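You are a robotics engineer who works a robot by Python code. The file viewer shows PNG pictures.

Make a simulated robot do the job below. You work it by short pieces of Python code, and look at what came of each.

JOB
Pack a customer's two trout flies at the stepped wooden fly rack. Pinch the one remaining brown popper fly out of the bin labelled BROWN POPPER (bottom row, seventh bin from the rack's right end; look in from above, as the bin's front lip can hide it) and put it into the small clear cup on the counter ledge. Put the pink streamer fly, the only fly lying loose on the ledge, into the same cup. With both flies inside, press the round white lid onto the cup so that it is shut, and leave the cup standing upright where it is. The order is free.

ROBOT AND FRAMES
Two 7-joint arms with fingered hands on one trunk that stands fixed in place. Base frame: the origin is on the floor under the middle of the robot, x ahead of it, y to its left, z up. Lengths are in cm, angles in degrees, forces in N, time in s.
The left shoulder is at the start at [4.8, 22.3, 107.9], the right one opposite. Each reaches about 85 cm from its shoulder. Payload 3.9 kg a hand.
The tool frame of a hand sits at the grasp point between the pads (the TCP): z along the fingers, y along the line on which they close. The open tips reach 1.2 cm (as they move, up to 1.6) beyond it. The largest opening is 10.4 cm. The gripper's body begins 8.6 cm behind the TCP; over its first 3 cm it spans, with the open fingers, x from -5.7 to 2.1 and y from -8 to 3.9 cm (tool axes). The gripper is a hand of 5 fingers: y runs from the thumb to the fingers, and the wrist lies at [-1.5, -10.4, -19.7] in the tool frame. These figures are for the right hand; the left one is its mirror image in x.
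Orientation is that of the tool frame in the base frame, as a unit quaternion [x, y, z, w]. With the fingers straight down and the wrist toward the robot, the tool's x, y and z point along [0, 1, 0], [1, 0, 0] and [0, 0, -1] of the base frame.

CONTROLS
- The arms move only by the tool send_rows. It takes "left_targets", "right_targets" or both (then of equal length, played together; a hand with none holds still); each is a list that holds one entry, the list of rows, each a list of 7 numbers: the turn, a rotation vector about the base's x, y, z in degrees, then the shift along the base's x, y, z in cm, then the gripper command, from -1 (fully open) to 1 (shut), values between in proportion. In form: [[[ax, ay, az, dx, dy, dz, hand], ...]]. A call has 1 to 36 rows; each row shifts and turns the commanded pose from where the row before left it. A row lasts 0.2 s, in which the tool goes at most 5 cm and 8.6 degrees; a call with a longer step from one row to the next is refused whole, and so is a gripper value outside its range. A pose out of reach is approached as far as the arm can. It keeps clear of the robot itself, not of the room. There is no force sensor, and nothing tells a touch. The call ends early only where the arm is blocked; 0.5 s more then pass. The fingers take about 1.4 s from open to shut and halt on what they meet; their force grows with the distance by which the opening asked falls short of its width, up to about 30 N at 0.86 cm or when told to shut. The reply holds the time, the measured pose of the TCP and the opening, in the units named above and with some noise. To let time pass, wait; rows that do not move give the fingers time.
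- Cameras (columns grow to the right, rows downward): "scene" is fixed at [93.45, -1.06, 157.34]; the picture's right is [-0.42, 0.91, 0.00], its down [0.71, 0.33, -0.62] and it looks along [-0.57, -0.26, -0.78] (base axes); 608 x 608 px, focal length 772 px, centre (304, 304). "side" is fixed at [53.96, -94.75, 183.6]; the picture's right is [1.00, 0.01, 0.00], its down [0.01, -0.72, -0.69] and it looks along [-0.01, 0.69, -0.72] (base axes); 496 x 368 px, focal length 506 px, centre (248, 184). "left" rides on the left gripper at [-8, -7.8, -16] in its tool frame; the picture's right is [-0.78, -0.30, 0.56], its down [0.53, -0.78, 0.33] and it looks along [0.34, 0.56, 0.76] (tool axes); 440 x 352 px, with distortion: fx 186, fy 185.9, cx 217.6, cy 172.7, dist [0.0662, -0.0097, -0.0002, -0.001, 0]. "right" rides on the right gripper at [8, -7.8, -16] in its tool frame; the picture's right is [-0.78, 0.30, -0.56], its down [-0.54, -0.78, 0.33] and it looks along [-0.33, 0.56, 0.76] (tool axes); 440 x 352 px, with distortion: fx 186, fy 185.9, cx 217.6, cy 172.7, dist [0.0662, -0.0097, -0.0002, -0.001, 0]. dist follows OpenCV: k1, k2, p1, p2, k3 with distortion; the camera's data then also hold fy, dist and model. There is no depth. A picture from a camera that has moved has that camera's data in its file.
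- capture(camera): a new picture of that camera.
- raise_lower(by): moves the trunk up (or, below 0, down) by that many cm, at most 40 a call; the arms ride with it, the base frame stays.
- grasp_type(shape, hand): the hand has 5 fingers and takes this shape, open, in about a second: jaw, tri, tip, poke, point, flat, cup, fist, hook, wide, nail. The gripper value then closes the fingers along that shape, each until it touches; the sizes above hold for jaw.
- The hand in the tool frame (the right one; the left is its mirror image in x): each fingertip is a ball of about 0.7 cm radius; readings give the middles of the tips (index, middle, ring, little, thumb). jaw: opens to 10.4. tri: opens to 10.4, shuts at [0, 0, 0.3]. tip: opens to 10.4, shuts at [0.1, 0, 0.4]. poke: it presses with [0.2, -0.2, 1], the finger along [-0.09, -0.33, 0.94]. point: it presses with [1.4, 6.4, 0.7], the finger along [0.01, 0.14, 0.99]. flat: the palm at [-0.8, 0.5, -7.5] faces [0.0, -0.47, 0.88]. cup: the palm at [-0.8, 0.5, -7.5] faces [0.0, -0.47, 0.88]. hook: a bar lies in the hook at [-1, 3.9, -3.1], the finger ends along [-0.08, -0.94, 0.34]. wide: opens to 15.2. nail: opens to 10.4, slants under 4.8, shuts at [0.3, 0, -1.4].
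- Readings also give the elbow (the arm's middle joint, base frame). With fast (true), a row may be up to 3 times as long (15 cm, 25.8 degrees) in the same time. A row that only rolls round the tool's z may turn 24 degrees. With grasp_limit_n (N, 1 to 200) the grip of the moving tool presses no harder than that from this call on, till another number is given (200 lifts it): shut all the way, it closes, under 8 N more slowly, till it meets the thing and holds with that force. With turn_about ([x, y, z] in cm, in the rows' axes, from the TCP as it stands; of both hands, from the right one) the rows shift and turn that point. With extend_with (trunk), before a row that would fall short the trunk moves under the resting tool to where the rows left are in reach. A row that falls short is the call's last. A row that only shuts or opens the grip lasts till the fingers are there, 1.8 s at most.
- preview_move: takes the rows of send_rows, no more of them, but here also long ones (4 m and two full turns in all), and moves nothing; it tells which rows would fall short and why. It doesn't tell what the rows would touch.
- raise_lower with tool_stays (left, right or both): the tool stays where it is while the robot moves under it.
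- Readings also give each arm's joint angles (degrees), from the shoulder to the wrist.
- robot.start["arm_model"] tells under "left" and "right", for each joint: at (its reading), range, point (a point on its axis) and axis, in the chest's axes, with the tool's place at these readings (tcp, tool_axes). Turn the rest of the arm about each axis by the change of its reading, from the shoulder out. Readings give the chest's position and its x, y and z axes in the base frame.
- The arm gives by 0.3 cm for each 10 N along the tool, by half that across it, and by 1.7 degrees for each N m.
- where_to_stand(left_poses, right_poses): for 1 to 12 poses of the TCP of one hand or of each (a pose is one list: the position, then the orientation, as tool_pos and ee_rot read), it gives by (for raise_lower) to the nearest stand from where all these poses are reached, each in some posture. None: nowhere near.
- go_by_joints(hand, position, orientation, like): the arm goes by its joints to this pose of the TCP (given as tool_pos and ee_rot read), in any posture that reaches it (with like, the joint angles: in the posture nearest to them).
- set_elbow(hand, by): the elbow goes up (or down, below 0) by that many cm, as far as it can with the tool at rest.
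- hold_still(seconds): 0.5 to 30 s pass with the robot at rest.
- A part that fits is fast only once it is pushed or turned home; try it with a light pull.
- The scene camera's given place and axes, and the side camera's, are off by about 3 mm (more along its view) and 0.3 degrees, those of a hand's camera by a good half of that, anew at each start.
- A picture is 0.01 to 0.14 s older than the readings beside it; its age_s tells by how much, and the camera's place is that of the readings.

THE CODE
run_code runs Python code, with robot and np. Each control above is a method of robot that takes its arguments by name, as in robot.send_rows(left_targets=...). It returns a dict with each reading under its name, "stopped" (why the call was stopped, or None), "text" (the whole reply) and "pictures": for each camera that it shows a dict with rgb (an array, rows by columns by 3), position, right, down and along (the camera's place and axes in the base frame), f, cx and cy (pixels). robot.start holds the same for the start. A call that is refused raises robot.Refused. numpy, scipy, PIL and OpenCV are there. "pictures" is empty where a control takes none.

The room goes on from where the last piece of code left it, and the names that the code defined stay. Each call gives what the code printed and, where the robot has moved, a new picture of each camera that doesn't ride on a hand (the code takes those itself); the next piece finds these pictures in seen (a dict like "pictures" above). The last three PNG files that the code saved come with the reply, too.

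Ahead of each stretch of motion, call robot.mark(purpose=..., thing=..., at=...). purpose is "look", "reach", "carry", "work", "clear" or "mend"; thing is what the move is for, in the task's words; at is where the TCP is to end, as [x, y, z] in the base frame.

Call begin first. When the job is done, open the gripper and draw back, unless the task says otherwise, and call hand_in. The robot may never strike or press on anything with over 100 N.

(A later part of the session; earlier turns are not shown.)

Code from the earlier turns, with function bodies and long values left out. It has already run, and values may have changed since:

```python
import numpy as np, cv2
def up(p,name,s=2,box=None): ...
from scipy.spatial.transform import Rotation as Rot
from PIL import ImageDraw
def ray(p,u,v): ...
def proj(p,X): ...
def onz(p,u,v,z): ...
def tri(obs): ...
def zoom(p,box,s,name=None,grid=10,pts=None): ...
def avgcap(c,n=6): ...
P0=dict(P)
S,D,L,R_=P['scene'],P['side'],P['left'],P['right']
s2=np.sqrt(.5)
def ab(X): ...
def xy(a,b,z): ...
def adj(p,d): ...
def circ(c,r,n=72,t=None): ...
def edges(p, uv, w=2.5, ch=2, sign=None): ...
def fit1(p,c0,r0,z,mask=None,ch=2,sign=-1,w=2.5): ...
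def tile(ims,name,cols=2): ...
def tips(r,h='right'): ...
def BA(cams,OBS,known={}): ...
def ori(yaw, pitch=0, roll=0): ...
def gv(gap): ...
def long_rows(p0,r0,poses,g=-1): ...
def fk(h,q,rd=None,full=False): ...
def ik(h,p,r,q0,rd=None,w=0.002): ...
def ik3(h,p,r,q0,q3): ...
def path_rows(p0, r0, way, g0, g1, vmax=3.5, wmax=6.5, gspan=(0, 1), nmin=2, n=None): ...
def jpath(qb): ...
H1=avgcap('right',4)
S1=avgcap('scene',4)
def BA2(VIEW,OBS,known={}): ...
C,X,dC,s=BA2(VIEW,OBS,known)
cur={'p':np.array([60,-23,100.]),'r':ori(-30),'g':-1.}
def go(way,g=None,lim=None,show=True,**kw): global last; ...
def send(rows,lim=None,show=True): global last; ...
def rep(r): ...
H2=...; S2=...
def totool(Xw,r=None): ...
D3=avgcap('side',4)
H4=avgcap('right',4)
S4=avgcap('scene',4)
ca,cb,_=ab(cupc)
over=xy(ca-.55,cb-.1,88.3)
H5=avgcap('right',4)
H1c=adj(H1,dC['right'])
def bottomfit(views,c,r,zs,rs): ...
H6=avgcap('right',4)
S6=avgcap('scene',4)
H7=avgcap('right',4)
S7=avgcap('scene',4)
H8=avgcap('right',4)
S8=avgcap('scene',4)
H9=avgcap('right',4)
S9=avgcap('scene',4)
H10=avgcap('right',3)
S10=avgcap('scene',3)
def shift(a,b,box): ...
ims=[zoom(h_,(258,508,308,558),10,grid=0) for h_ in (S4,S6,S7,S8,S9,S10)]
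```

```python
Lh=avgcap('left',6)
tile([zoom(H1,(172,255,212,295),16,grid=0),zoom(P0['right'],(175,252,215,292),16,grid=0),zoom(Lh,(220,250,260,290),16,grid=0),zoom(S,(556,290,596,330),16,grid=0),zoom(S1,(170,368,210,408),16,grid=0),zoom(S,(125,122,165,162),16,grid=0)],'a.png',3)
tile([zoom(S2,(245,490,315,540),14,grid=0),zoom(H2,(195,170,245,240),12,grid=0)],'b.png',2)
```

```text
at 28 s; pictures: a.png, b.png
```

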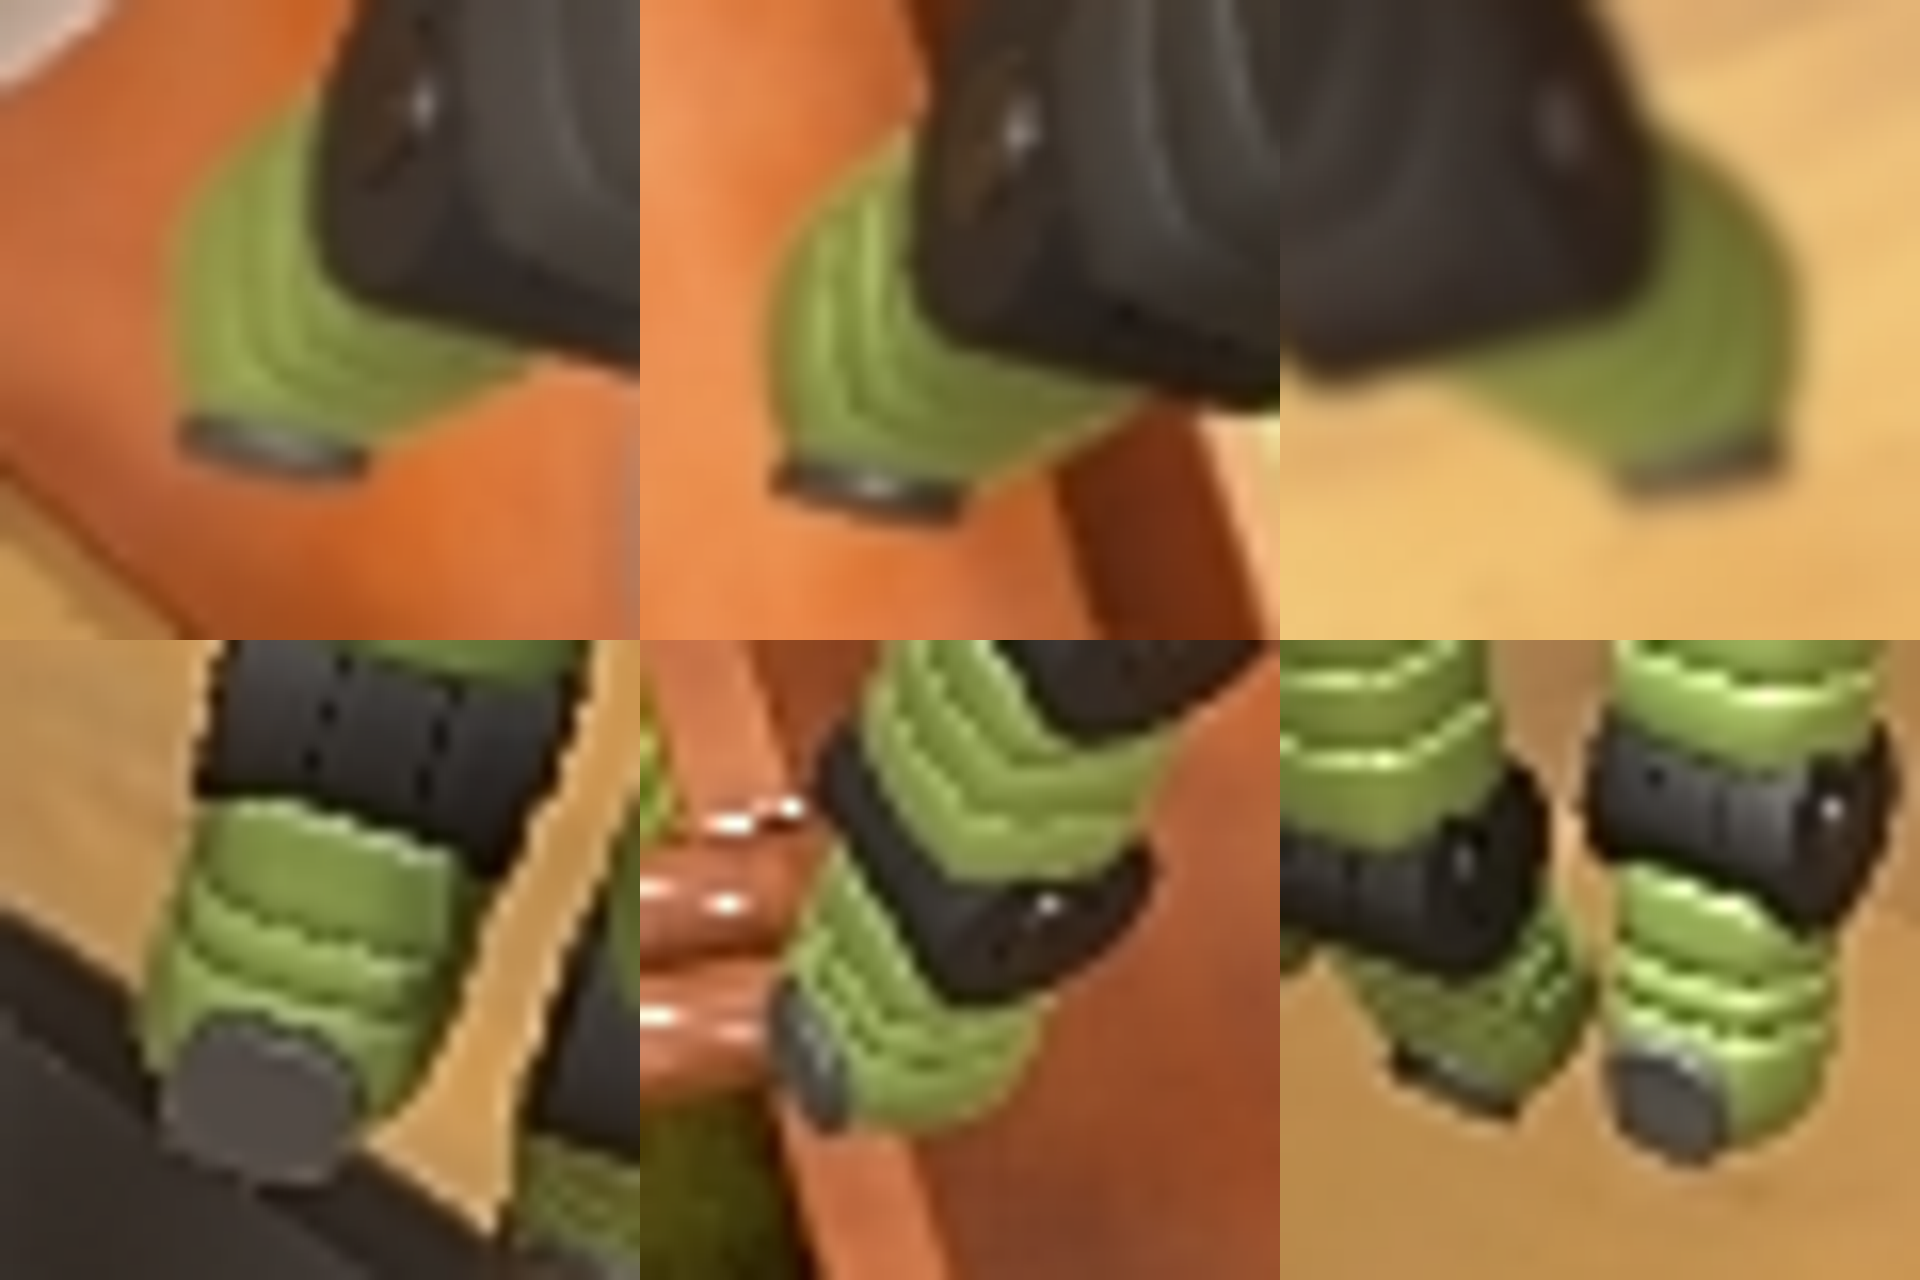

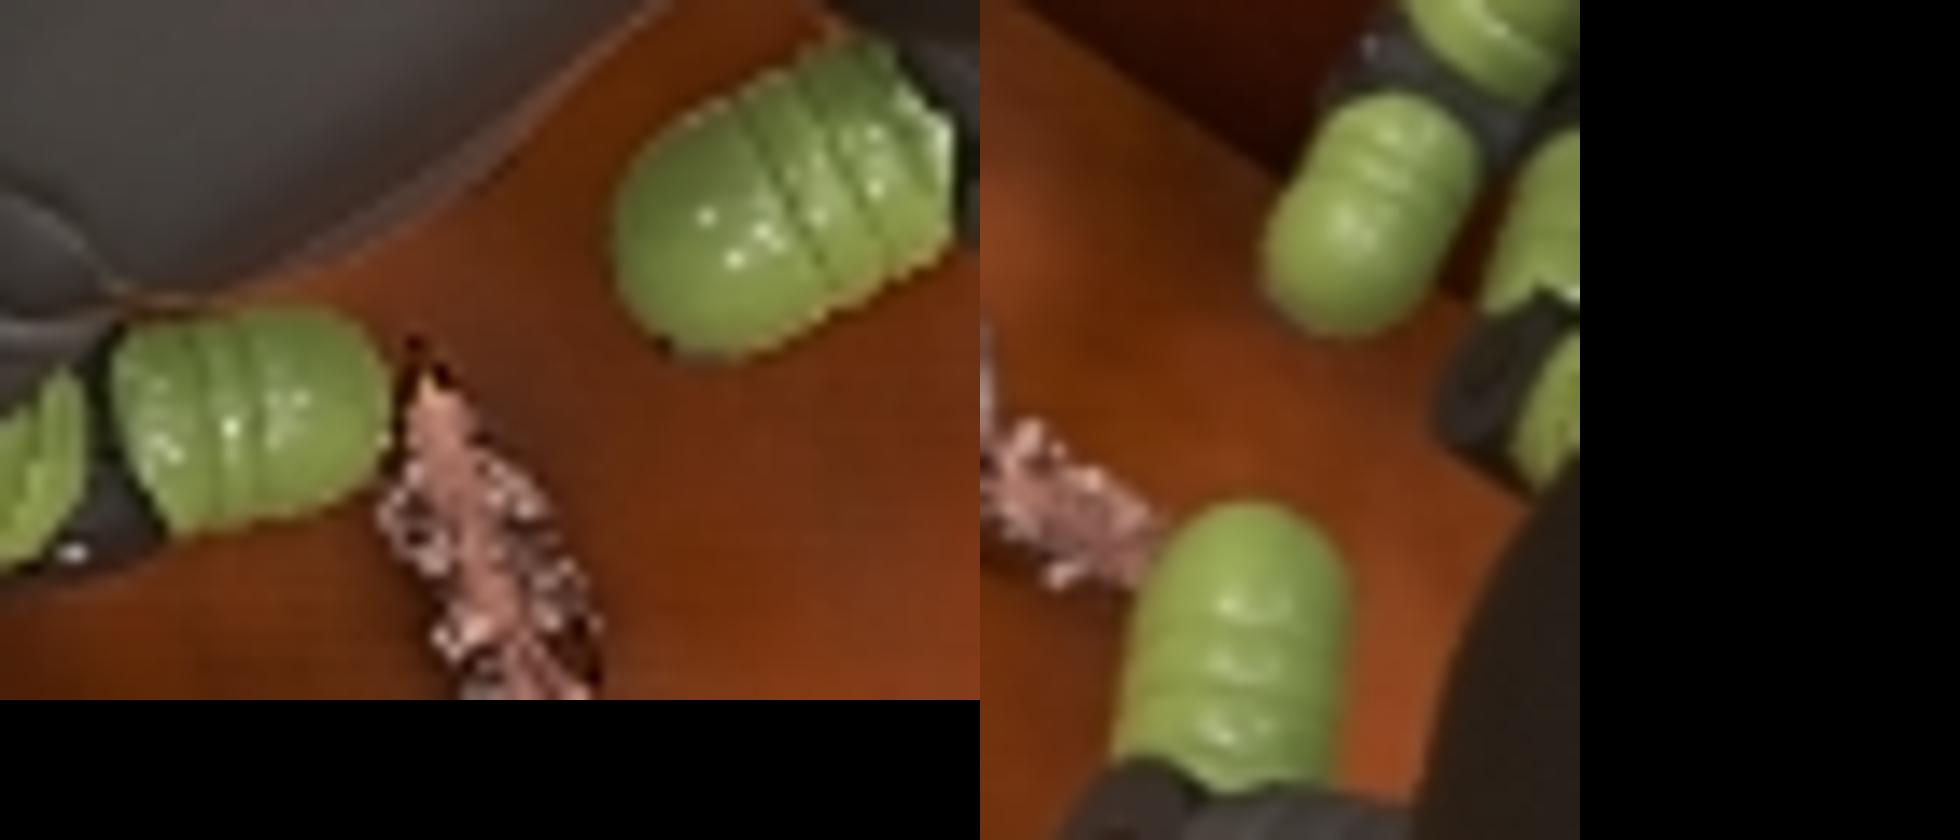

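```python
pk=xy(36.45,58.9,84.87)
robot.mark(purpose='mend',thing='pink streamer fly',at=[float(v) for v in pk])
Rp=ori(-42,0)
rows=[[0,0,0,0,0,0,gv(1.7)]]+path_rows(cur['p'],cur['r'],[(pk,Rp)],gv(1.7),gv(1.7),n=4)
send(rows,lim=2)
send([[0,0,0,0,0,0,gv(0.62)]])
H11=robot.capture(camera='right')['pictures']['right']
send([[0,0,0,0,0,dz,gv(0.62)] for dz in (.4,.6,.5)])
H12=avgcap('right',3); S12=avgcap('scene',3)
tile([zoom(H11,(180,175,240,235),10),zoom(S12,(240,490,320,565),8),zoom(H12,(180,175,240,235),10)],'a.png',3)
```

```text
t 30.1 stopped None pos [67.41, -15.87, 84.96] cmd [ 67.42 -15.87  84.87] rot err [-0.   0.1  0.1] gap 1.35
  tips tool [[0.12, 1.5, 0.43], [-0.83, -0.44, -4.75], [-2.46, -0.74, -5.48], [-3.54, -0.83, -6.16], [0.08, -1.6, 0.34]]
  tips ab [[36.64, 60.38, 84.53], [36.44, 57.29, 84.62]] q [96.6, 18.1, -95.6, 65.1, 54.7, -84.9, 92.4]
t 31.0 stopped None pos [67.43, -15.88, 84.99] cmd [ 67.42 -15.87  84.87] rot err [-0.2  0.1  0.1] gap 1.16
  tips tool [[0.11, 1.09, 0.33], [-0.9, -0.24, -4.99], [-2.49, -0.71, -5.89], [-3.57, -0.76, -6.39], [0.03, -1.33, 0.26]]
  tips ab [[36.62, 59.99, 84.66], [36.41, 57.58, 84.73]] q [96.7, 18.1, -95.6, 65.1, 54.7, -84.9, 92.4]
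t 32.0 stopped None pos [67.57, -15.87, 86.36] cmd [ 67.42 -15.87  86.37] rot err [-0.2  0.1  0.1] gap 1.16
  tips tool [[0.11, 1.09, 0.33], [-0.93, -0.28, -5.13], [-2.48, -0.65, -5.91], [-3.7, -0.79, -6.52], [-0.04, -1.19, 0.32]]
  tips ab [[36.72, 60.08, 86.03], [36.45, 57.82, 86.04]] q [97.8, 18.1, -94.8, 65.0, 55.2, -86.0, 91.5]
at 32 s; pictures: scene, side, a.png
```

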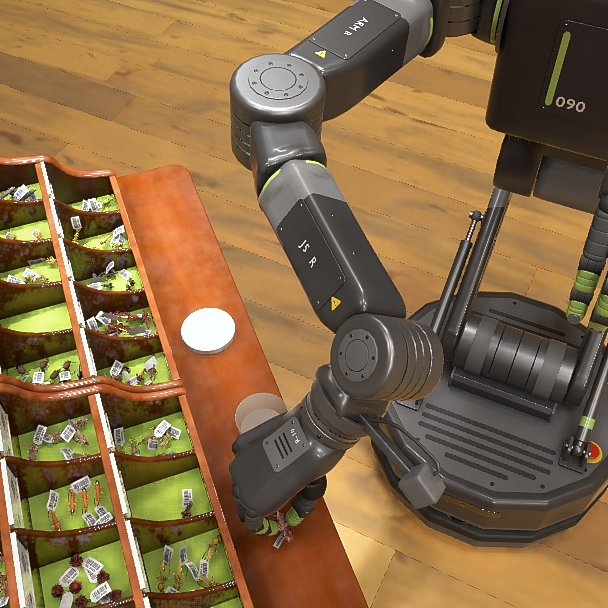

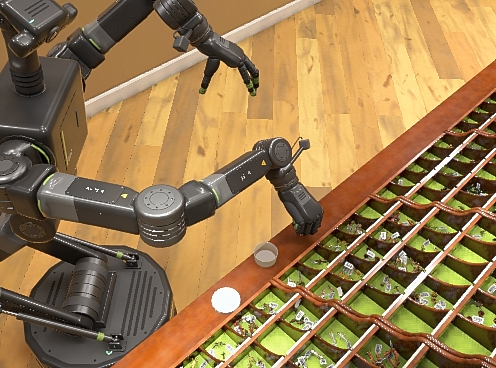

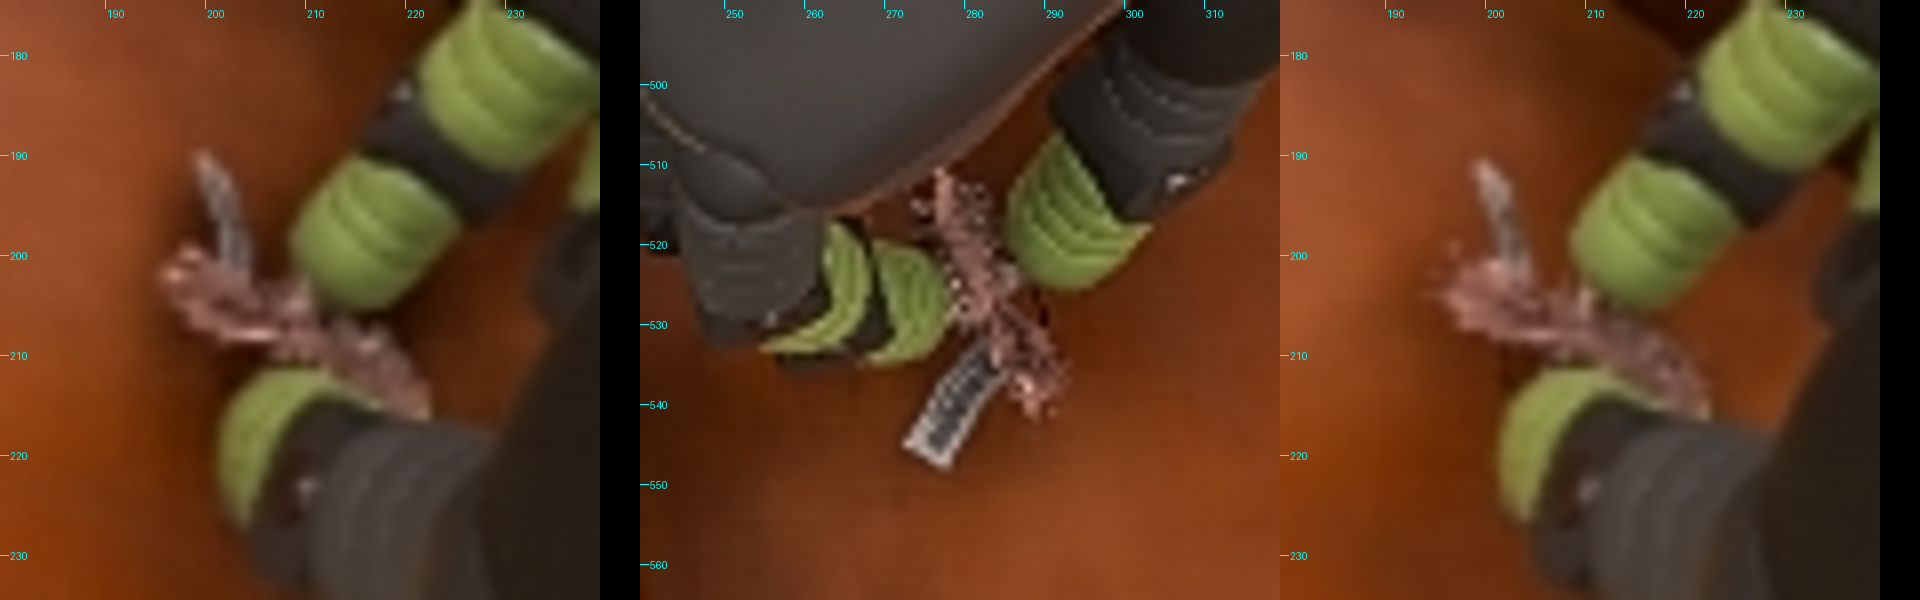

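```python
rel=xy(ca-.4,cb+.03,86.55)
robot.mark(purpose='carry',thing='pink streamer fly',at=[float(v) for v in rel])
go([(xy(33.5,58.3,88.3),ori(-43)),(xy(28,57.3,88.8),ori(-45)),(rel+[.1,.1,1.7],ori(-45)),(rel,ori(-45))],vmax=2.4)
H13=robot.capture(camera='right')['pictures']['right']; S13=robot.capture(camera='scene')['pictures']['scene']
tile([zoom(S13,(215,365,315,465),8),zoom(H13,(165,160,265,260),8)],'a.png')
```

```text
t 34.4 stopped None pos [57.45, -23.1, 86.64] cmd [ 57.56 -23.02  86.55] rot err [-0.2  0.3  0.2] gap 1.16
  tips tool [[0.11, 1.09, 0.33], [-0.93, -0.28, -5.13], [-2.48, -0.65, -5.91], [-3.7, -0.79, -6.52], [-0.04, -1.19, 0.32]]
  tips ab [[24.4, 58.05, 86.31], [24.24, 55.77, 86.32]] q [99.0, 38.7, -95.7, 97.2, 54.7, -94.3, 103.2]
at 34 s; pictures: scene, side, a.png
```

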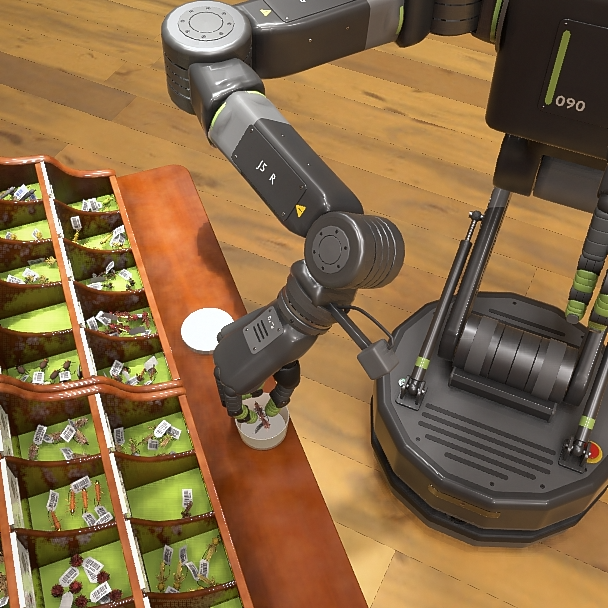

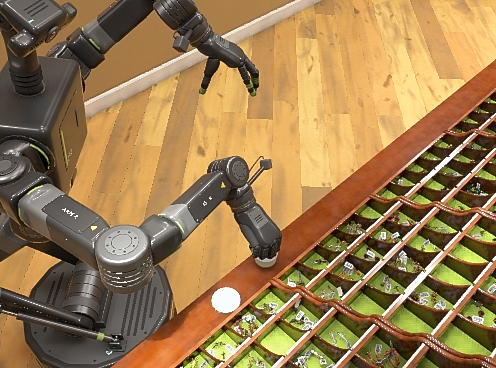

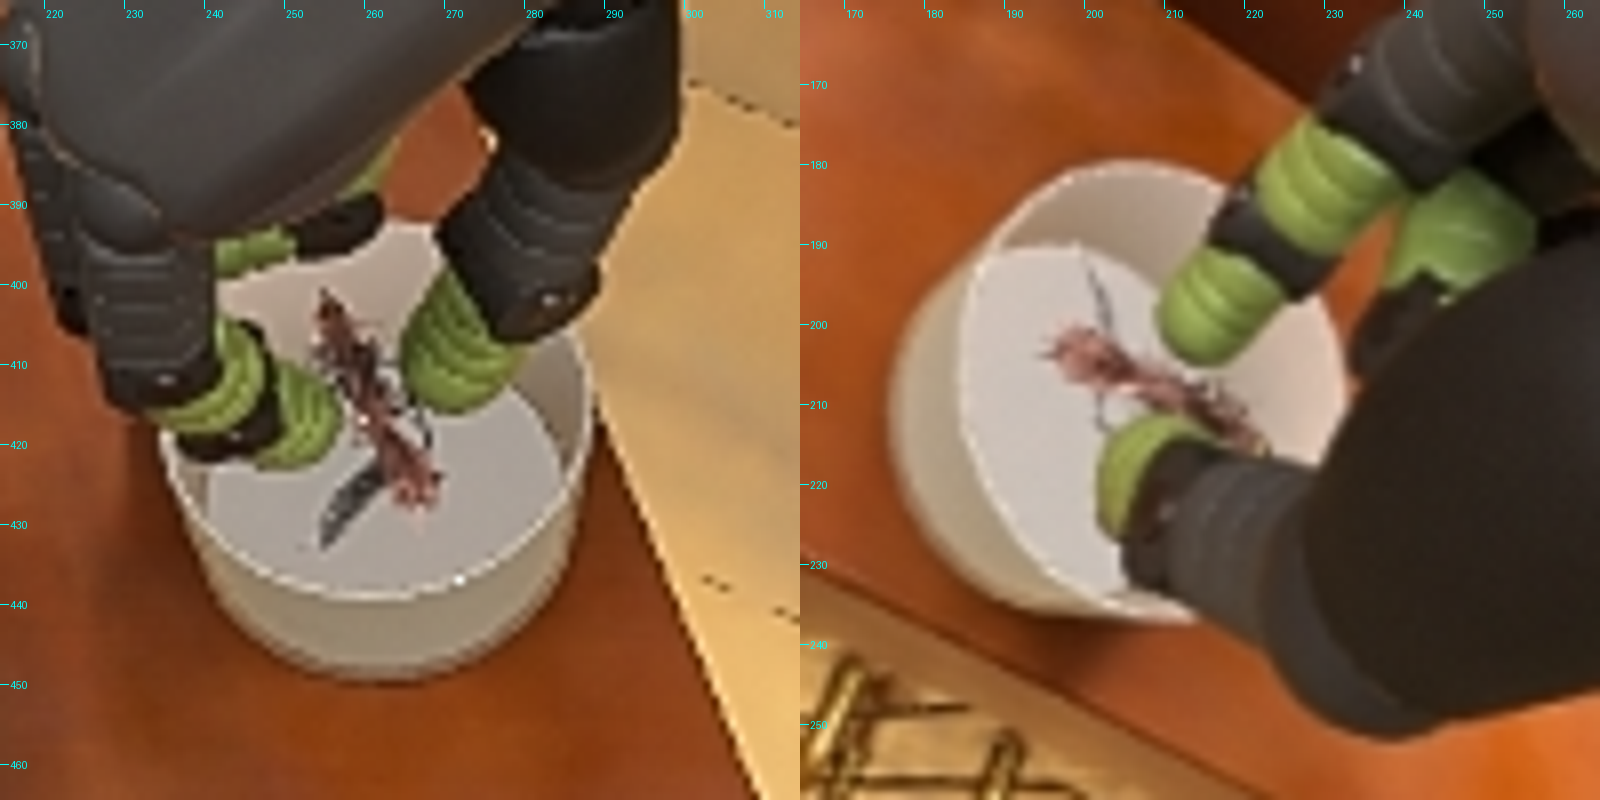

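```python
L13=avgcap('left',4); D13=avgcap('side',4); S13=avgcap('scene',4); H13=avgcap('right',4)
H5c=adj(H5,dC['right']); Sc=C['scene']; Dc=C['side']
PT={}
for nm,o in {'headfront':[(H1c,171,157.8),(H5c,173.5,99.2),(Dc,325.5,260.3),(C['left'],347,85)],
 'head':[(H1c,171.7,160.3),(H5c,175,102.3),(Dc,323,260.5),(C['right'],155.8,81.5)],
 'hackle':[(H1c,173,165),(H5c,178.5,107.5),(Sc,184,514),(Dc,319.5,260.5)],
 'tailtip':[(H1c,174.3,170.5),(Sc,189,502),(Dc,315.5,260.3)],
 'tagend':[(H1c,180,174.5),(Sc,186.5,489),(Dc,311.5,262)],
 'labelBL':[(H1c,191.5,137.5),(H5c,196,60),(C['left'],351.5,58)],
 'labelBR':[(H1c,214,161.5),(C['left'],392,50),(C['right'],182,89)],
 'labelTL':[(H1c,201.5,125.5),(H5c,211.5,31),(C['left'],352,42.5)],
 'floorBL':[(H1c,182,145.5),(H5c,182,83),(C['right'],170.5,83.5)],
 'floorBR':[(H1c,204,169),(H5c,216.5,112),(Sc,126,490.5)],
 }.items():
    Xk,e=tri(o); PT[nm]=ab(Xk); print(nm,ab(Xk).round(2),e)
def onplane(p,u,v,n,d):
    o,r=ray(p,u,v); return o+r*(d-o@n)/(r@n)
na=np.array([s2,s2,0]); nb=np.array([s2,-s2,0])
print('div67 top',[ab(onplane(Sc,u,v,na,27.25))[1:].round(2).tolist() for u,v in [(193,451),(180,454),(165,457),(150,459),(138,458.5),(125,456),(113,453)]])
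print('div78 top',[ab(onplane(Sc,u,v,na,34.28))[1:].round(2).tolist() for u,v in [(213,514),(200,517),(185,520),(170,522.5),(157,523),(142,522),(127,519)]])
print('floor edge at 27.5',[ab(onplane(Sc,u,v,na,27.5))[1:].round(2).tolist() for u,v in [(126,490.5),(160,479),(198,467)]])
print('floor edge bin8 34.5',[ab(onplane(Sc,u,v,na,34.52))[1:].round(2).tolist() for u,v in [(142,554),(216,528)]])
print('floor corner FL',[ab(onz(Dc,315,252.3,z)).round(2) for z in (84.5,84.8,85.1)])
zoom(L13,(300,20,440,170),8,'a.png'); zoom(D13,(235,190,310,275),12,'b.png'); zoom(H5,(150,20,270,150),9,'c.png')
```

```text
headfront [33.76 68.31 85.65] [0.06, 0.07, 0.23, 0.3]
head [33.26 67.95 85.77] [0.02, 0.11, 0.26, 0.15]
hackle [32.48 67.45 85.85] [0.07, 0.21, 0.1, 0.15]
tailtip [31.54 66.73 86.04] [0.1, 0.11, 0.08]
tagend [30.31 66.62 86.5 ] [0.1, 0.07, 0.05]
labelBL [33.91 71.74 89.78] [0.11, 0.08, 0.03]
labelBR [27.85 71.12 90.6 ] [0.13, 0.25, 0.2]
labelTL [34.02 72.27 93.14] [0.04, 0.08, 0.06]
floorBL [34.13 72.51 85.12] [0.02, 0.01, 0.01]
floorBR [27.75 72.35 85.29] [0.08, 0.15, 0.09]
div67 top [[64.94, 88.07], [66.26, 88.3], [67.74, 88.66], [69.17, 89.21], [70.23, 90.03], [71.28, 91.25], [72.19, 92.47]]
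div78 top [[64.9, 87.87], [66.15, 88.18], [67.56, 88.64], [68.92, 89.19], [70.03, 89.99], [71.23, 91.21], [72.31, 92.77]]
floor edge at 27.5 [[72.4, 84.99], [68.86, 85.06], [64.85, 84.95]]
floor edge bin8 34.5 [[72.34, 85.02], [64.94, 85.07]]
floor corner FL [array([34.23, 64.6 , 84.5 ]), array([34.04, 64.73, 84.8 ]), array([33.85, 64.85, 85.1 ])]
at 34 s; pictures: a.png, b.png, c.png
```

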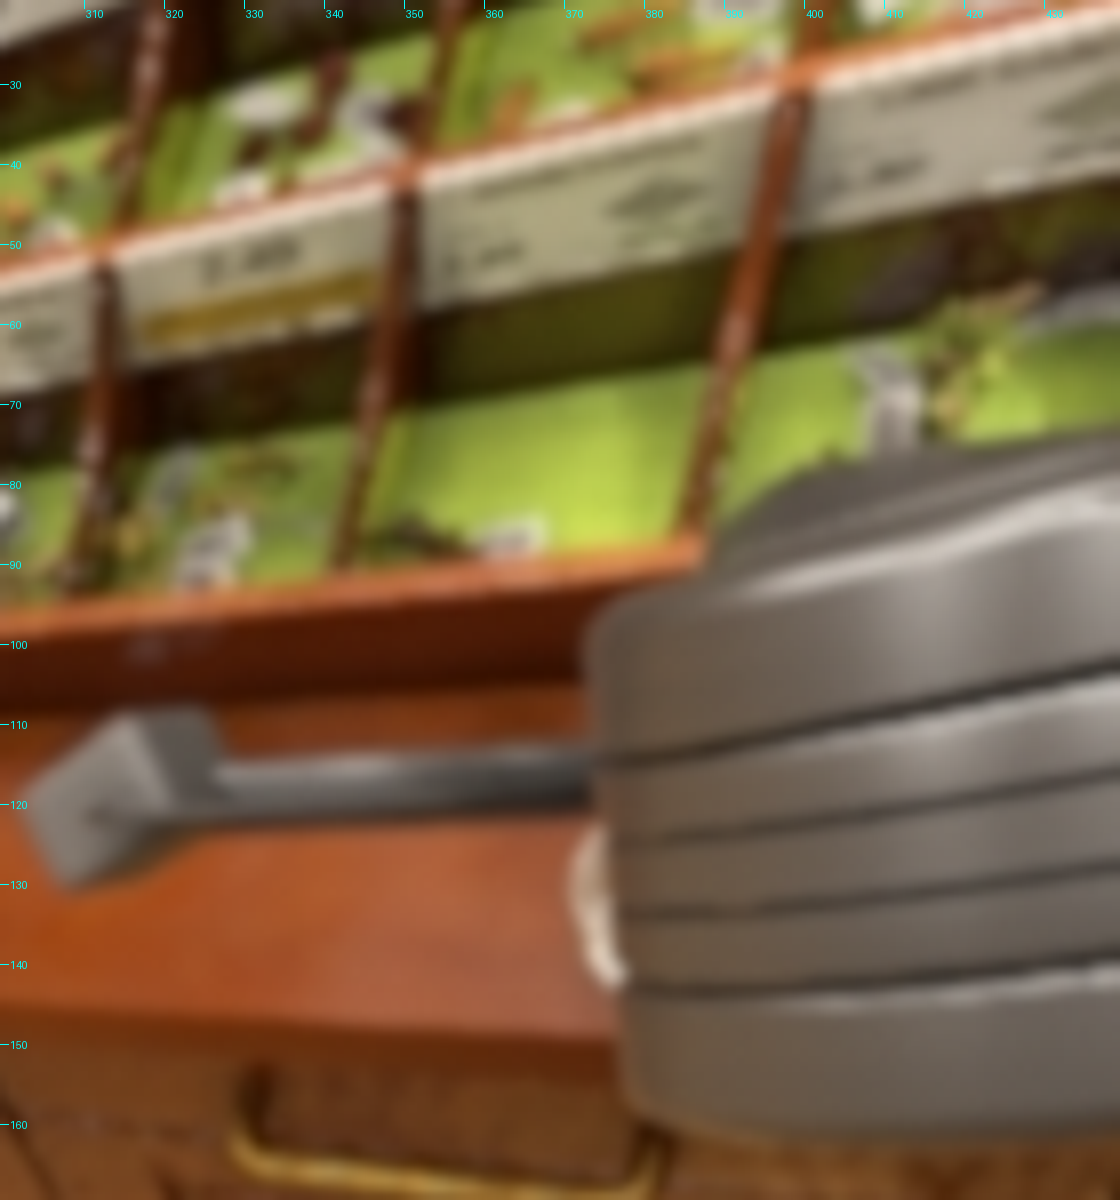

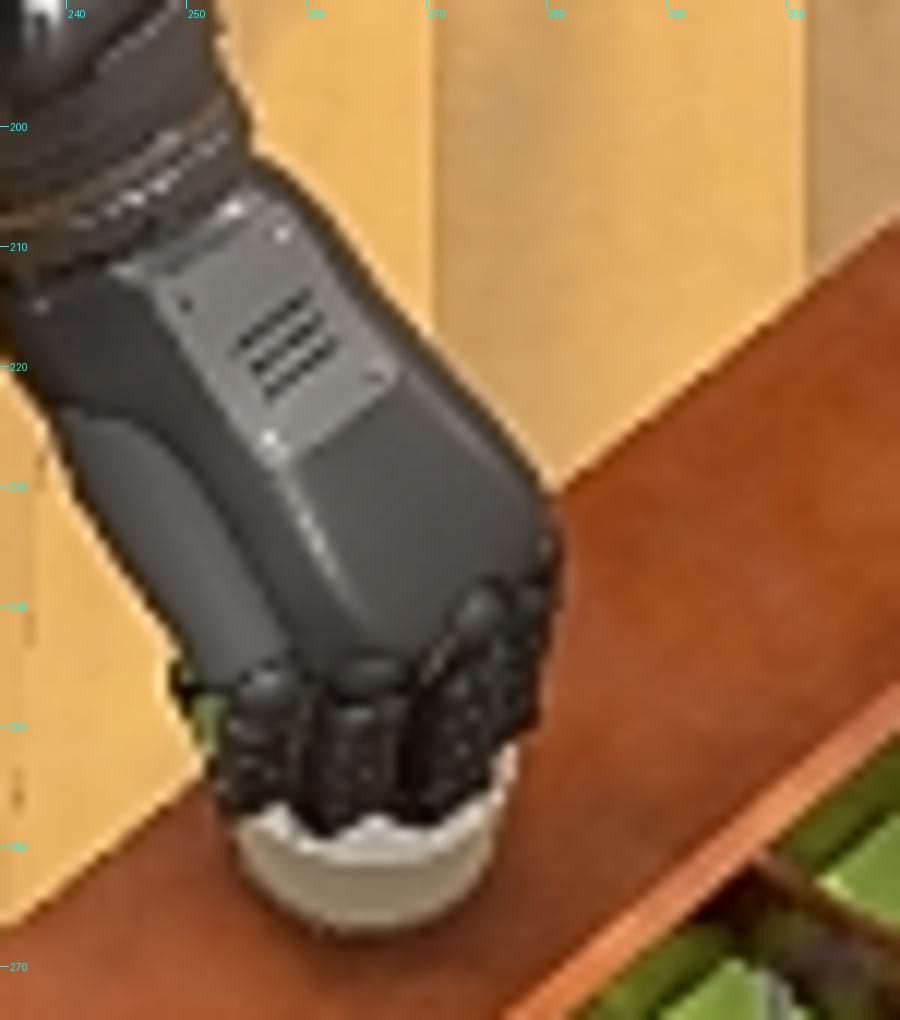

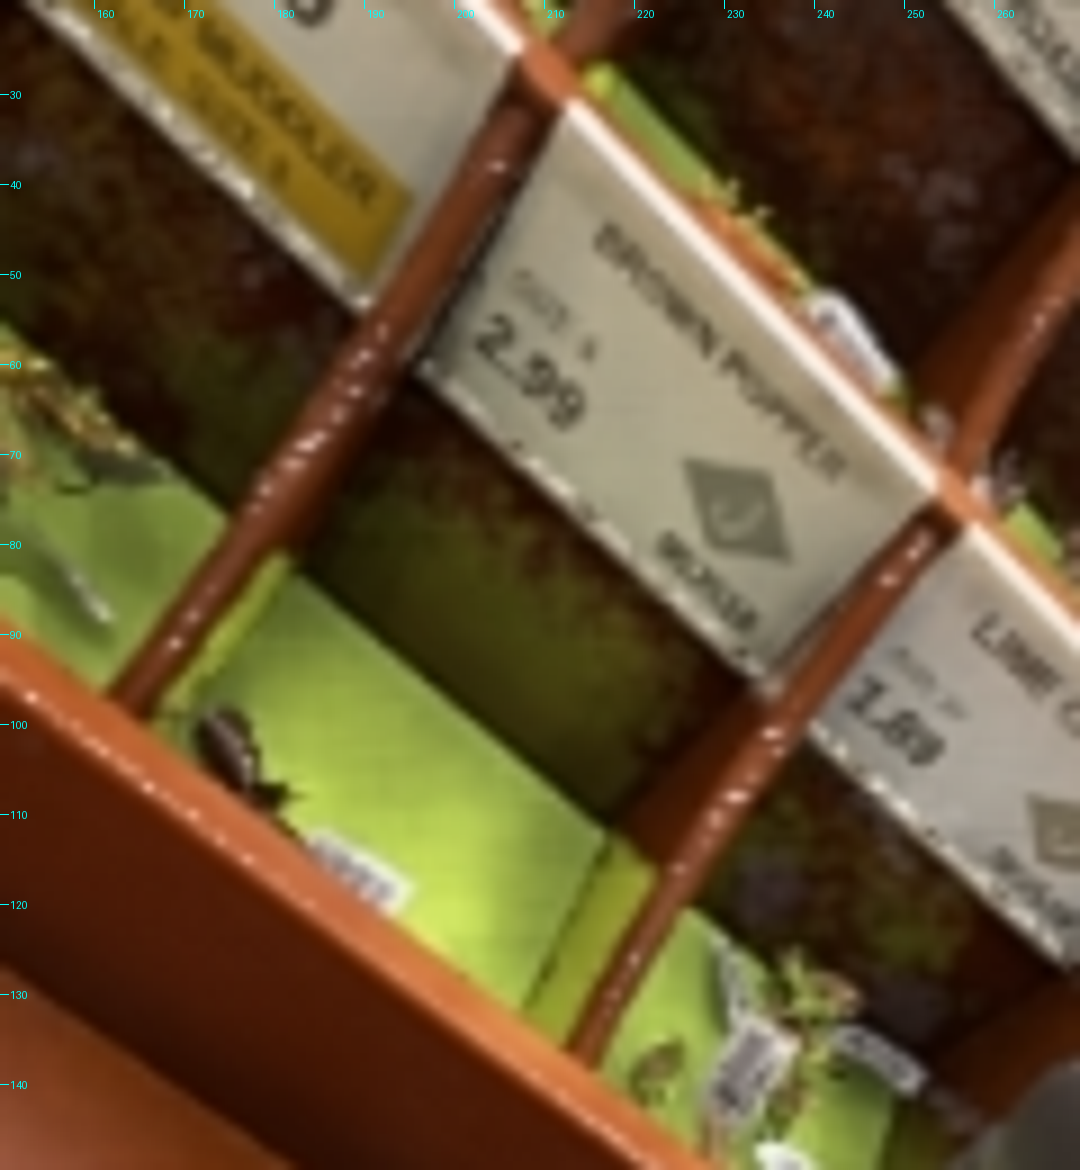

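```python
# finger model in the tool frame at an opening of about 1.9
FM={'it':((0.02,1.72,0.44),.72),'id':((0.2,2.6,-0.85),.78),'ip':((0.45,3.26,-2.9),.88),'im':((1.1,2.6,-7.3),1.05),
    'tt':((0.02,-1.76,0.28),.82),'ti':((0.3,-2.75,-1.8),.95),'tm':((-0.2,-3.4,-4.9),1.3),'tb':((-0.3,-3.4,-7.5),1.7),
    'mp':((-1.2,3.4,-3.2),.9),'mm':((-1.0,2.9,-7.9),1.05),'md':((-1.0,1.1,-3.3),.8),'mt':((-.85,-.33,-4.7),.72),
    'rp':((-2.8,3.0,-3.9),.88),'rm':((-3.0,2.6,-8.2),1.0),'rd':((-2.6,.8,-4.1),.8),'rt':((-2.5,-.7,-5.5),.7),
    'lp':((-4.3,2.2,-5.0),.8),'lm':((-4.7,1.8,-8.6),.95),'ld':((-3.9,.4,-5.1),.75),'lt':((-3.58,-.8,-6.2),.7)}
def overlay(p,pos,Rm,box,s,FM):
    im=zoom(p,box,s,grid=0); d=ImageDraw.Draw(im)
    for k,(c,r) in FM.items():
        W=np.array(pos)+Rm@np.array(c); v=W-p['position']; v/=np.linalg.norm(v); e1=np.cross(v,[0,0,1.]); e1/=np.linalg.norm(e1); e2=np.cross(v,e1)
        t=np.linspace(0,2*np.pi,40); uv=proj(p,W+r*(np.outer(np.cos(t),e1)+np.outer(np.sin(t),e2)))
        d.line([((u-box[0]+.5)*s,(v_-box[1]+.5)*s) for u,v_ in uv],fill=(0,255,255) if k[0] in 'it' else (255,255,0))
        u,v_=proj(p,W)[0]; d.text(((u-box[0]+.5)*s,(v_-box[1]+.5)*s),k,fill=(255,255,255))
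    return im
Rm8=ori(-45,-2.5).as_matrix(); p8=np.array([67.5,-15.86,84.88])
def handcam(H,pos,Rm,d=None):
    q=dict(H); q['position']=pos+Rm@np.array([8,-7.8,-16.]); 
    M=np.array([P0['right']['right'],P0['right']['down'],P0['right']['along']]).T
    Mt=Rot.from_quat(robot.start['right_ee_rot']).as_matrix().T@M
    q['right'],q['down'],q['along']=(Rm@Mt).T
    return adj(q,dC['right'] if d is None else d)
overlay(adj(S8,dC['scene']),p8,Rm8,(225,455,345,555),10,FM).save('a.png')
overlay(handcam(H8,p8,Rm8),p8,Rm8,(185,125,315,275),7,FM).save('b.png')
overlay(adj(D3,dC['side']),np.array([67.45,-16.08,86.66]),ori(-45).as_matrix(),(280,195,335,245),18,FM).save('c.png')
```

```text
at 34 s; pictures: a.png, b.png, c.png
```

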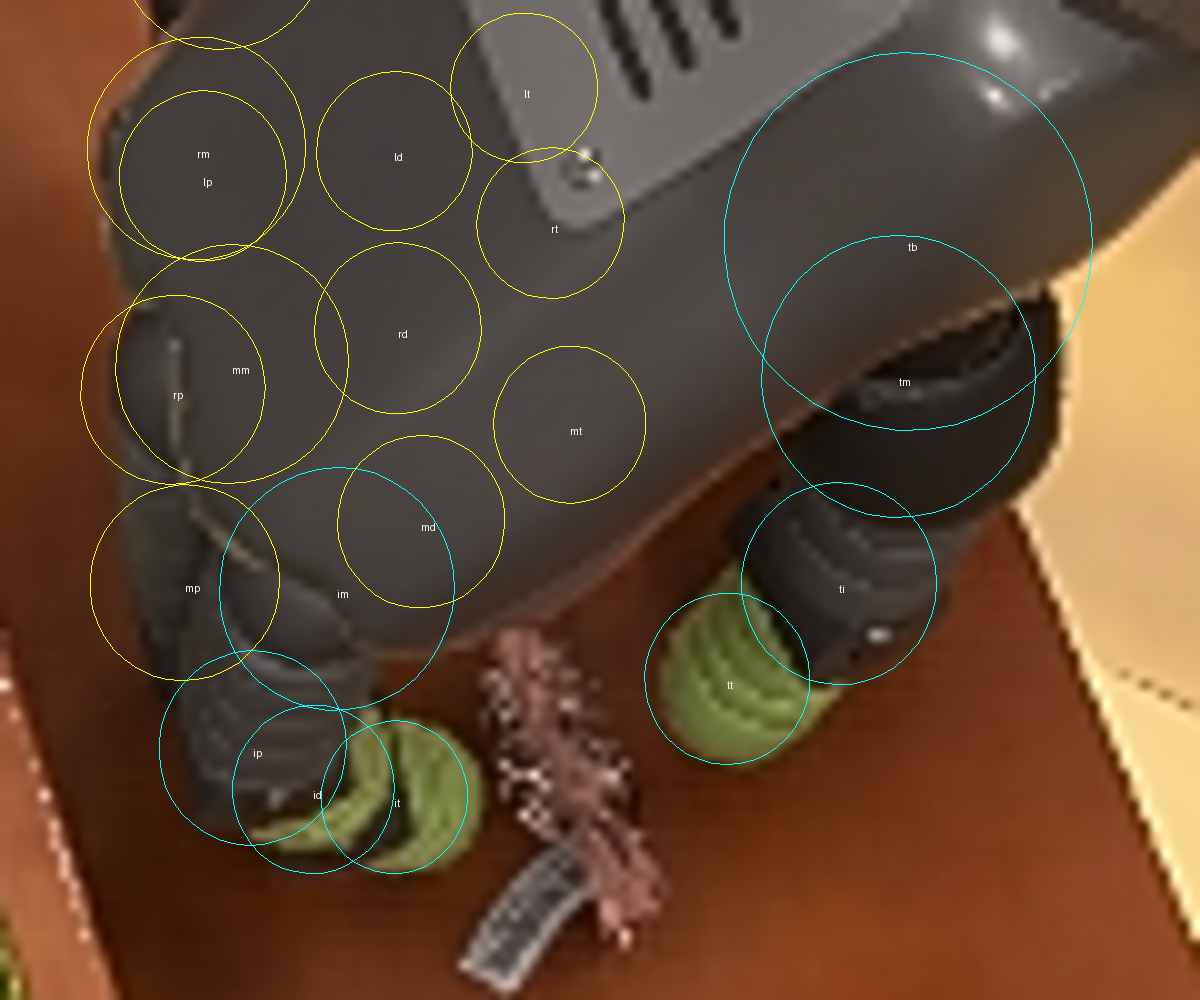

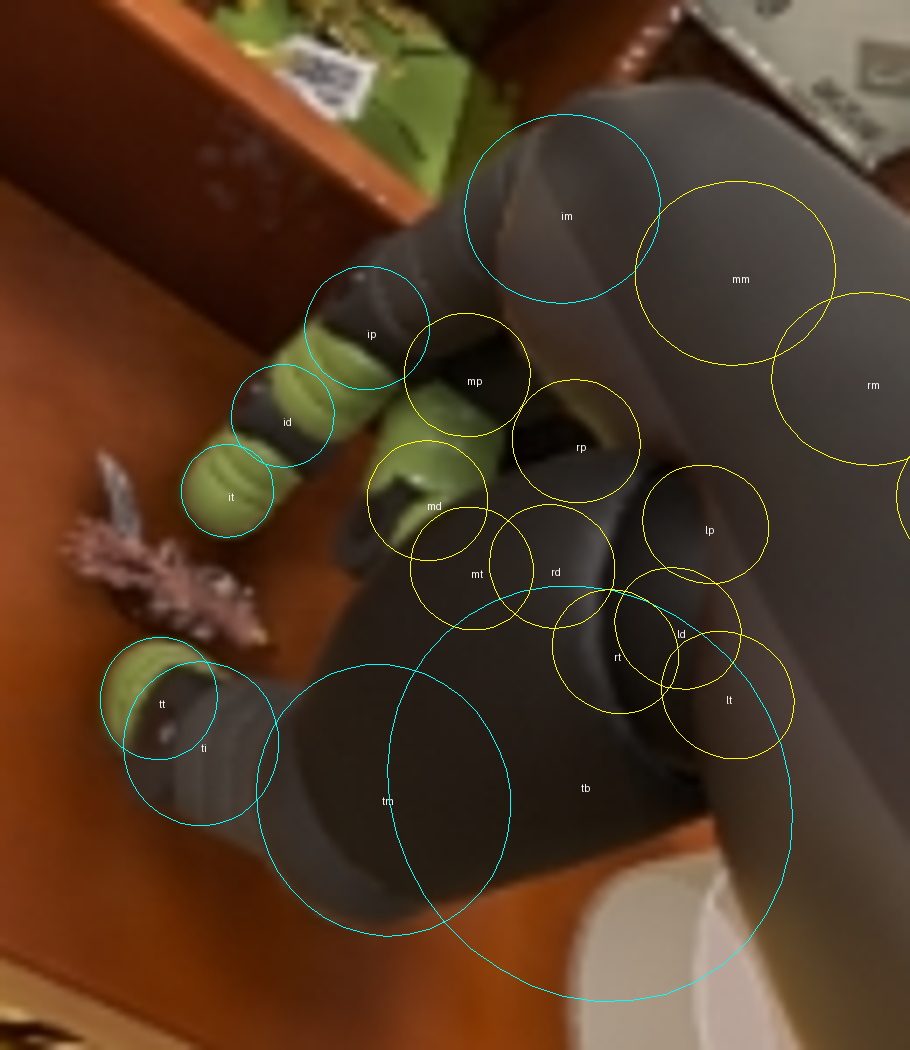

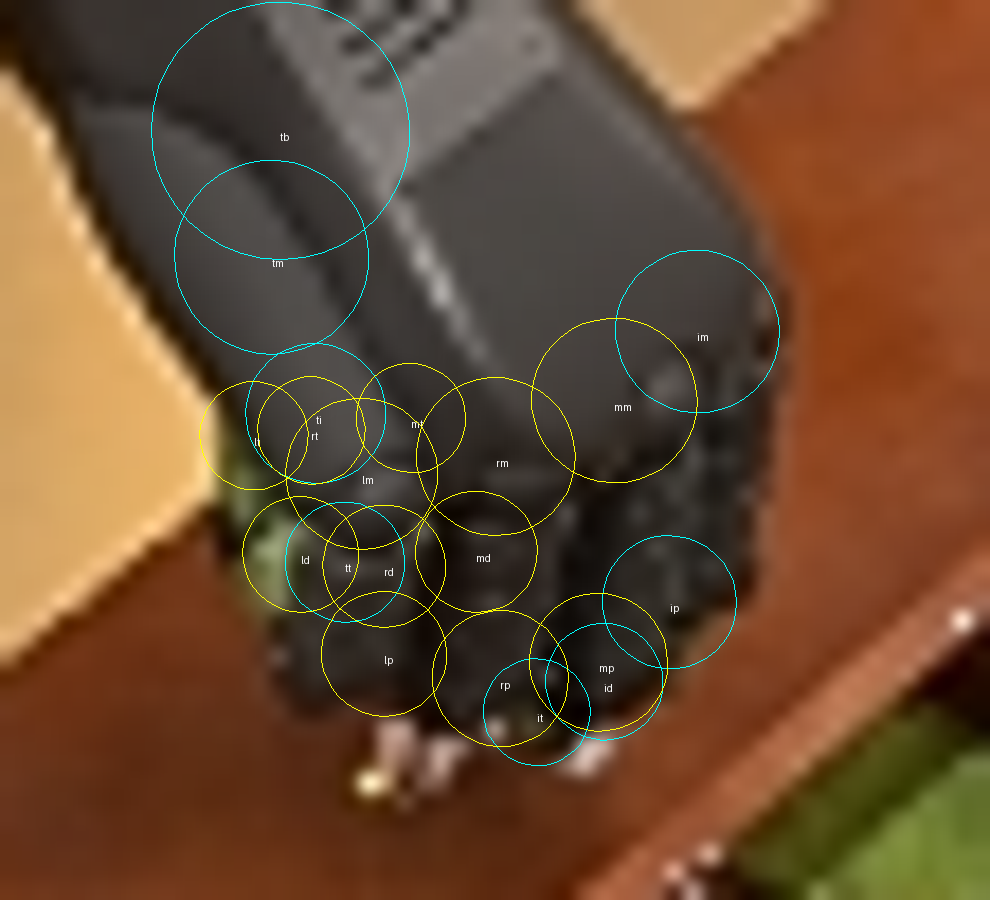

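```python
FM.update({'id':((0.15,2.5,-0.9),.75),'ip':((0.45,3.15,-3.0),.82),'im':((1.15,2.75,-7.3),1.05),'ti':((0.25,-2.7,-1.8),.92),'tm':((-0.2,-3.45,-4.8),1.3),
 'mp':((-1.15,3.15,-3.2),.85),'md':((-1.0,.9,-2.85),.8),'rp':((-2.75,2.4,-3.4),.85),'rd':((-2.6,.2,-3.7),.78),'lp':((-4.25,1.5,-4.3),.8),'ld':((-3.9,-.2,-4.7),.72),'lm':((-4.7,1.8,-8.2),.95)})
LINK=[('it','id'),('id','ip'),('ip','im'),('tt','ti'),('ti','tm'),('tm','tb'),('mm','mp'),('mp','md'),('md','mt'),('rm','rp'),('rp','rd'),('lm','lp'),('lp','ld')]
WG={'it':-1,'id':-.84,'ip':-.56,'tt':1,'ti':.8,'tm':.5,'tb':.2}
def spheres(gap):
    dg=(1.9-gap)/2; o=[];nm=[]
    for k1,k2 in LINK:
        c1=np.array(FM[k1][0])+[0,WG.get(k1,0)*dg,0]; c2=np.array(FM[k2][0])+[0,WG.get(k2,0)*dg,0]
        for t in np.linspace(0,1,6): o.append([*(c1+(c2-c1)*t),FM[k1][1]+(FM[k2][1]-FM[k1][1])*t]); nm.append(k1+'-'+k2)
    return np.array(o),nm
PROF=np.array([[64.0,88.1],[64.9,88.1],[66.2,88.35],[67.6,88.75],[69.0,89.3],[70.1,90.1],[71.2,91.3],[72.3,92.9],[73.2,93.1]])
bb=np.arange(64,73.2,.1); PZ=np.interp(bb,*PROF.T)
def dbox2(u,v,u0,u1,v1): # 2D wall: u0..u1, up to v1
    du=np.maximum(u0-u,u-u1); dv=v-v1
    return np.where((du<0)&(dv<0),np.maximum(du,dv),np.hypot(np.maximum(du,0),np.maximum(dv,0)))
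def clear(pos,R,gap,detail=False):
    sp,nm=spheres(gap); W=ab(pos+R.apply(sp[:,:3])); a,b,z=W.T; r=sp[:,3]; o={}
    o['front']=dbox2(b,z,64.05,64.8,88.07)-r
    o['back']=dbox2(b,z,72.35,73.1,93.15)-r
    t=np.clip(((b-71.75)*.55+(z-89.8)*3.3)/(.55**2+3.3**2),0,1); o['label']=np.hypot(b-71.75-.55*t,z-89.8-3.3*t)-r
    dz=np.min(np.hypot(b[:,None]-bb,np.maximum(z[:,None]-PZ,0)),1)
    for k,a0,a1 in [('left',34.05,34.55),('right',27.0,27.5)]:
        o[k]=np.hypot(np.maximum(np.maximum(a0-a,a-a1),0),dz)-r
    if detail: return {k:(round(float(v.min()),2),nm[int(v.argmin())]) for k,v in o.items()}
    return min(v.min() for v in o.values())
def pose_at(a,b,yaw,pitch,roll,h=0.86):
    R=ori(yaw,pitch,roll); return xy(a,b,85.03+h)-R.apply([0.02,0,.36]),R
res=[]
for s_ in [0,.3,.6]:
  a0,b0=32.48+s_*.82,67.45+s_*.57
  for yaw in range(-100,-20,10):
    for pit in [-5,0,5,10,15]:
      for rol in [-30,-20,-10,0,10,20,30]:
        res.append((round(clear(*pose_at(a0,b0,yaw,pit,rol),1.3),2),s_,yaw,pit,rol))
res.sort(reverse=True); print(res[:12])
for r_ in res[:3]: print(r_,clear(*pose_at(32.48+r_[1]*.82,67.45+r_[1]*.57,*r_[2:]),1.3,True))
res=[]
for a0 in np.arange(30,33,.4):
 for b0 in np.arange(67.4,69.1,.2):
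  for yaw in range(-100,-20,10):
    for rol in [-10,0,10]:
        res.append((round(clear(*pose_at(a0,b0,yaw,0,rol),1.4),2),round(a0,1),round(b0,1),yaw,rol))
res.sort(reverse=True); print([tuple(float(x) for x in r_) for r_ in res[:15]])
print(ori(-45,0,10).apply([0,0,-1]),ori(-45,10,0).apply([0,0,-1]))
```

```text
[(np.float64(-0.24), 0.3, -70, 10, 10), (np.float64(-0.26), 0.6, -60, 5, 10), (np.float64(-0.3), 0.3, -50, 5, 0), (np.float64(-0.3), 0.3, -60, 5, 10), (np.float64(-0.31), 0, -80, 10, 10), (np.float64(-0.34), 0.6, -60, 0, 10), (np.float64(-0.36), 0.6, -50, 0, 0), (np.float64(-0.36), 0, -50, 10, 0), (np.float64(-0.36), 0, -60, 5, 0), (np.float64(-0.36), 0, -70, 10, 10), (np.float64(-0.36), 0, -70, 5, 10), (np.float64(-0.37), 0.6, -40, 0, 10)]
(np.float64(-0.24), 0.3, -70, 10, 10) {'front': (0.03, 'tt-ti'), 'back': (0.07, 'ip-im'), 'label': (-0.03, 'ip-im'), 'left': (-0.24, 'tt-ti'), 'right': (-0.18, 'lm-lp')}
(np.float64(-0.26), 0.6, -60, 5, 10) {'front': (-0.14, 'tt-ti'), 'back': (0.28, 'ip-im'), 'label': (-0.05, 'ip-im'), 'left': (-0.25, 'tt-ti'), 'right': (-0.26, 'lm-lp')}
(np.float64(-0.3), 0.3, -50, 5, 0) {'front': (-0.3, 'tt-ti'), 'back': (0.19, 'ip-im'), 'label': (-0.09, 'mm-mp'), 'left': (-0.14, 'ip-im'), 'right': (0.34, 'lm-lp')}
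[(0.0, 30.8, 67.6, -80.0, -10.0), (-0.07, 30.8, 67.4, -80.0, -10.0), (-0.09, 31.6, 67.6, -80.0, 0.0), (-0.1, 31.6, 67.8, -80.0, 0.0), (-0.11, 31.2, 67.4, -80.0, -10.0), (-0.12, 32.0, 68.0, -60.0, 0.0), (-0.12, 31.6, 68.0, -60.0, 0.0), (-0.12, 31.2, 67.6, -80.0, -10.0), (-0.13, 32.0, 68.0, -70.0, 0.0), (-0.13, 32.0, 67.8, -70.0, 0.0), (-0.13, 31.6, 68.0, -80.0, 0.0), (-0.13, 31.2, 67.8, -70.0, -10.0), (-0.14, 32.4, 68.0, -60.0, 0.0), (-0.15, 31.6, 67.8, -70.0, 0.0), (-0.15, 31.2, 67.6, -80.0, 0.0)]
[-0.1227878  -0.1227878   0.98480775] [ 0.1227878  -0.1227878   0.98480775]
at 34 s; pictures: none, as the robot has not moved
```

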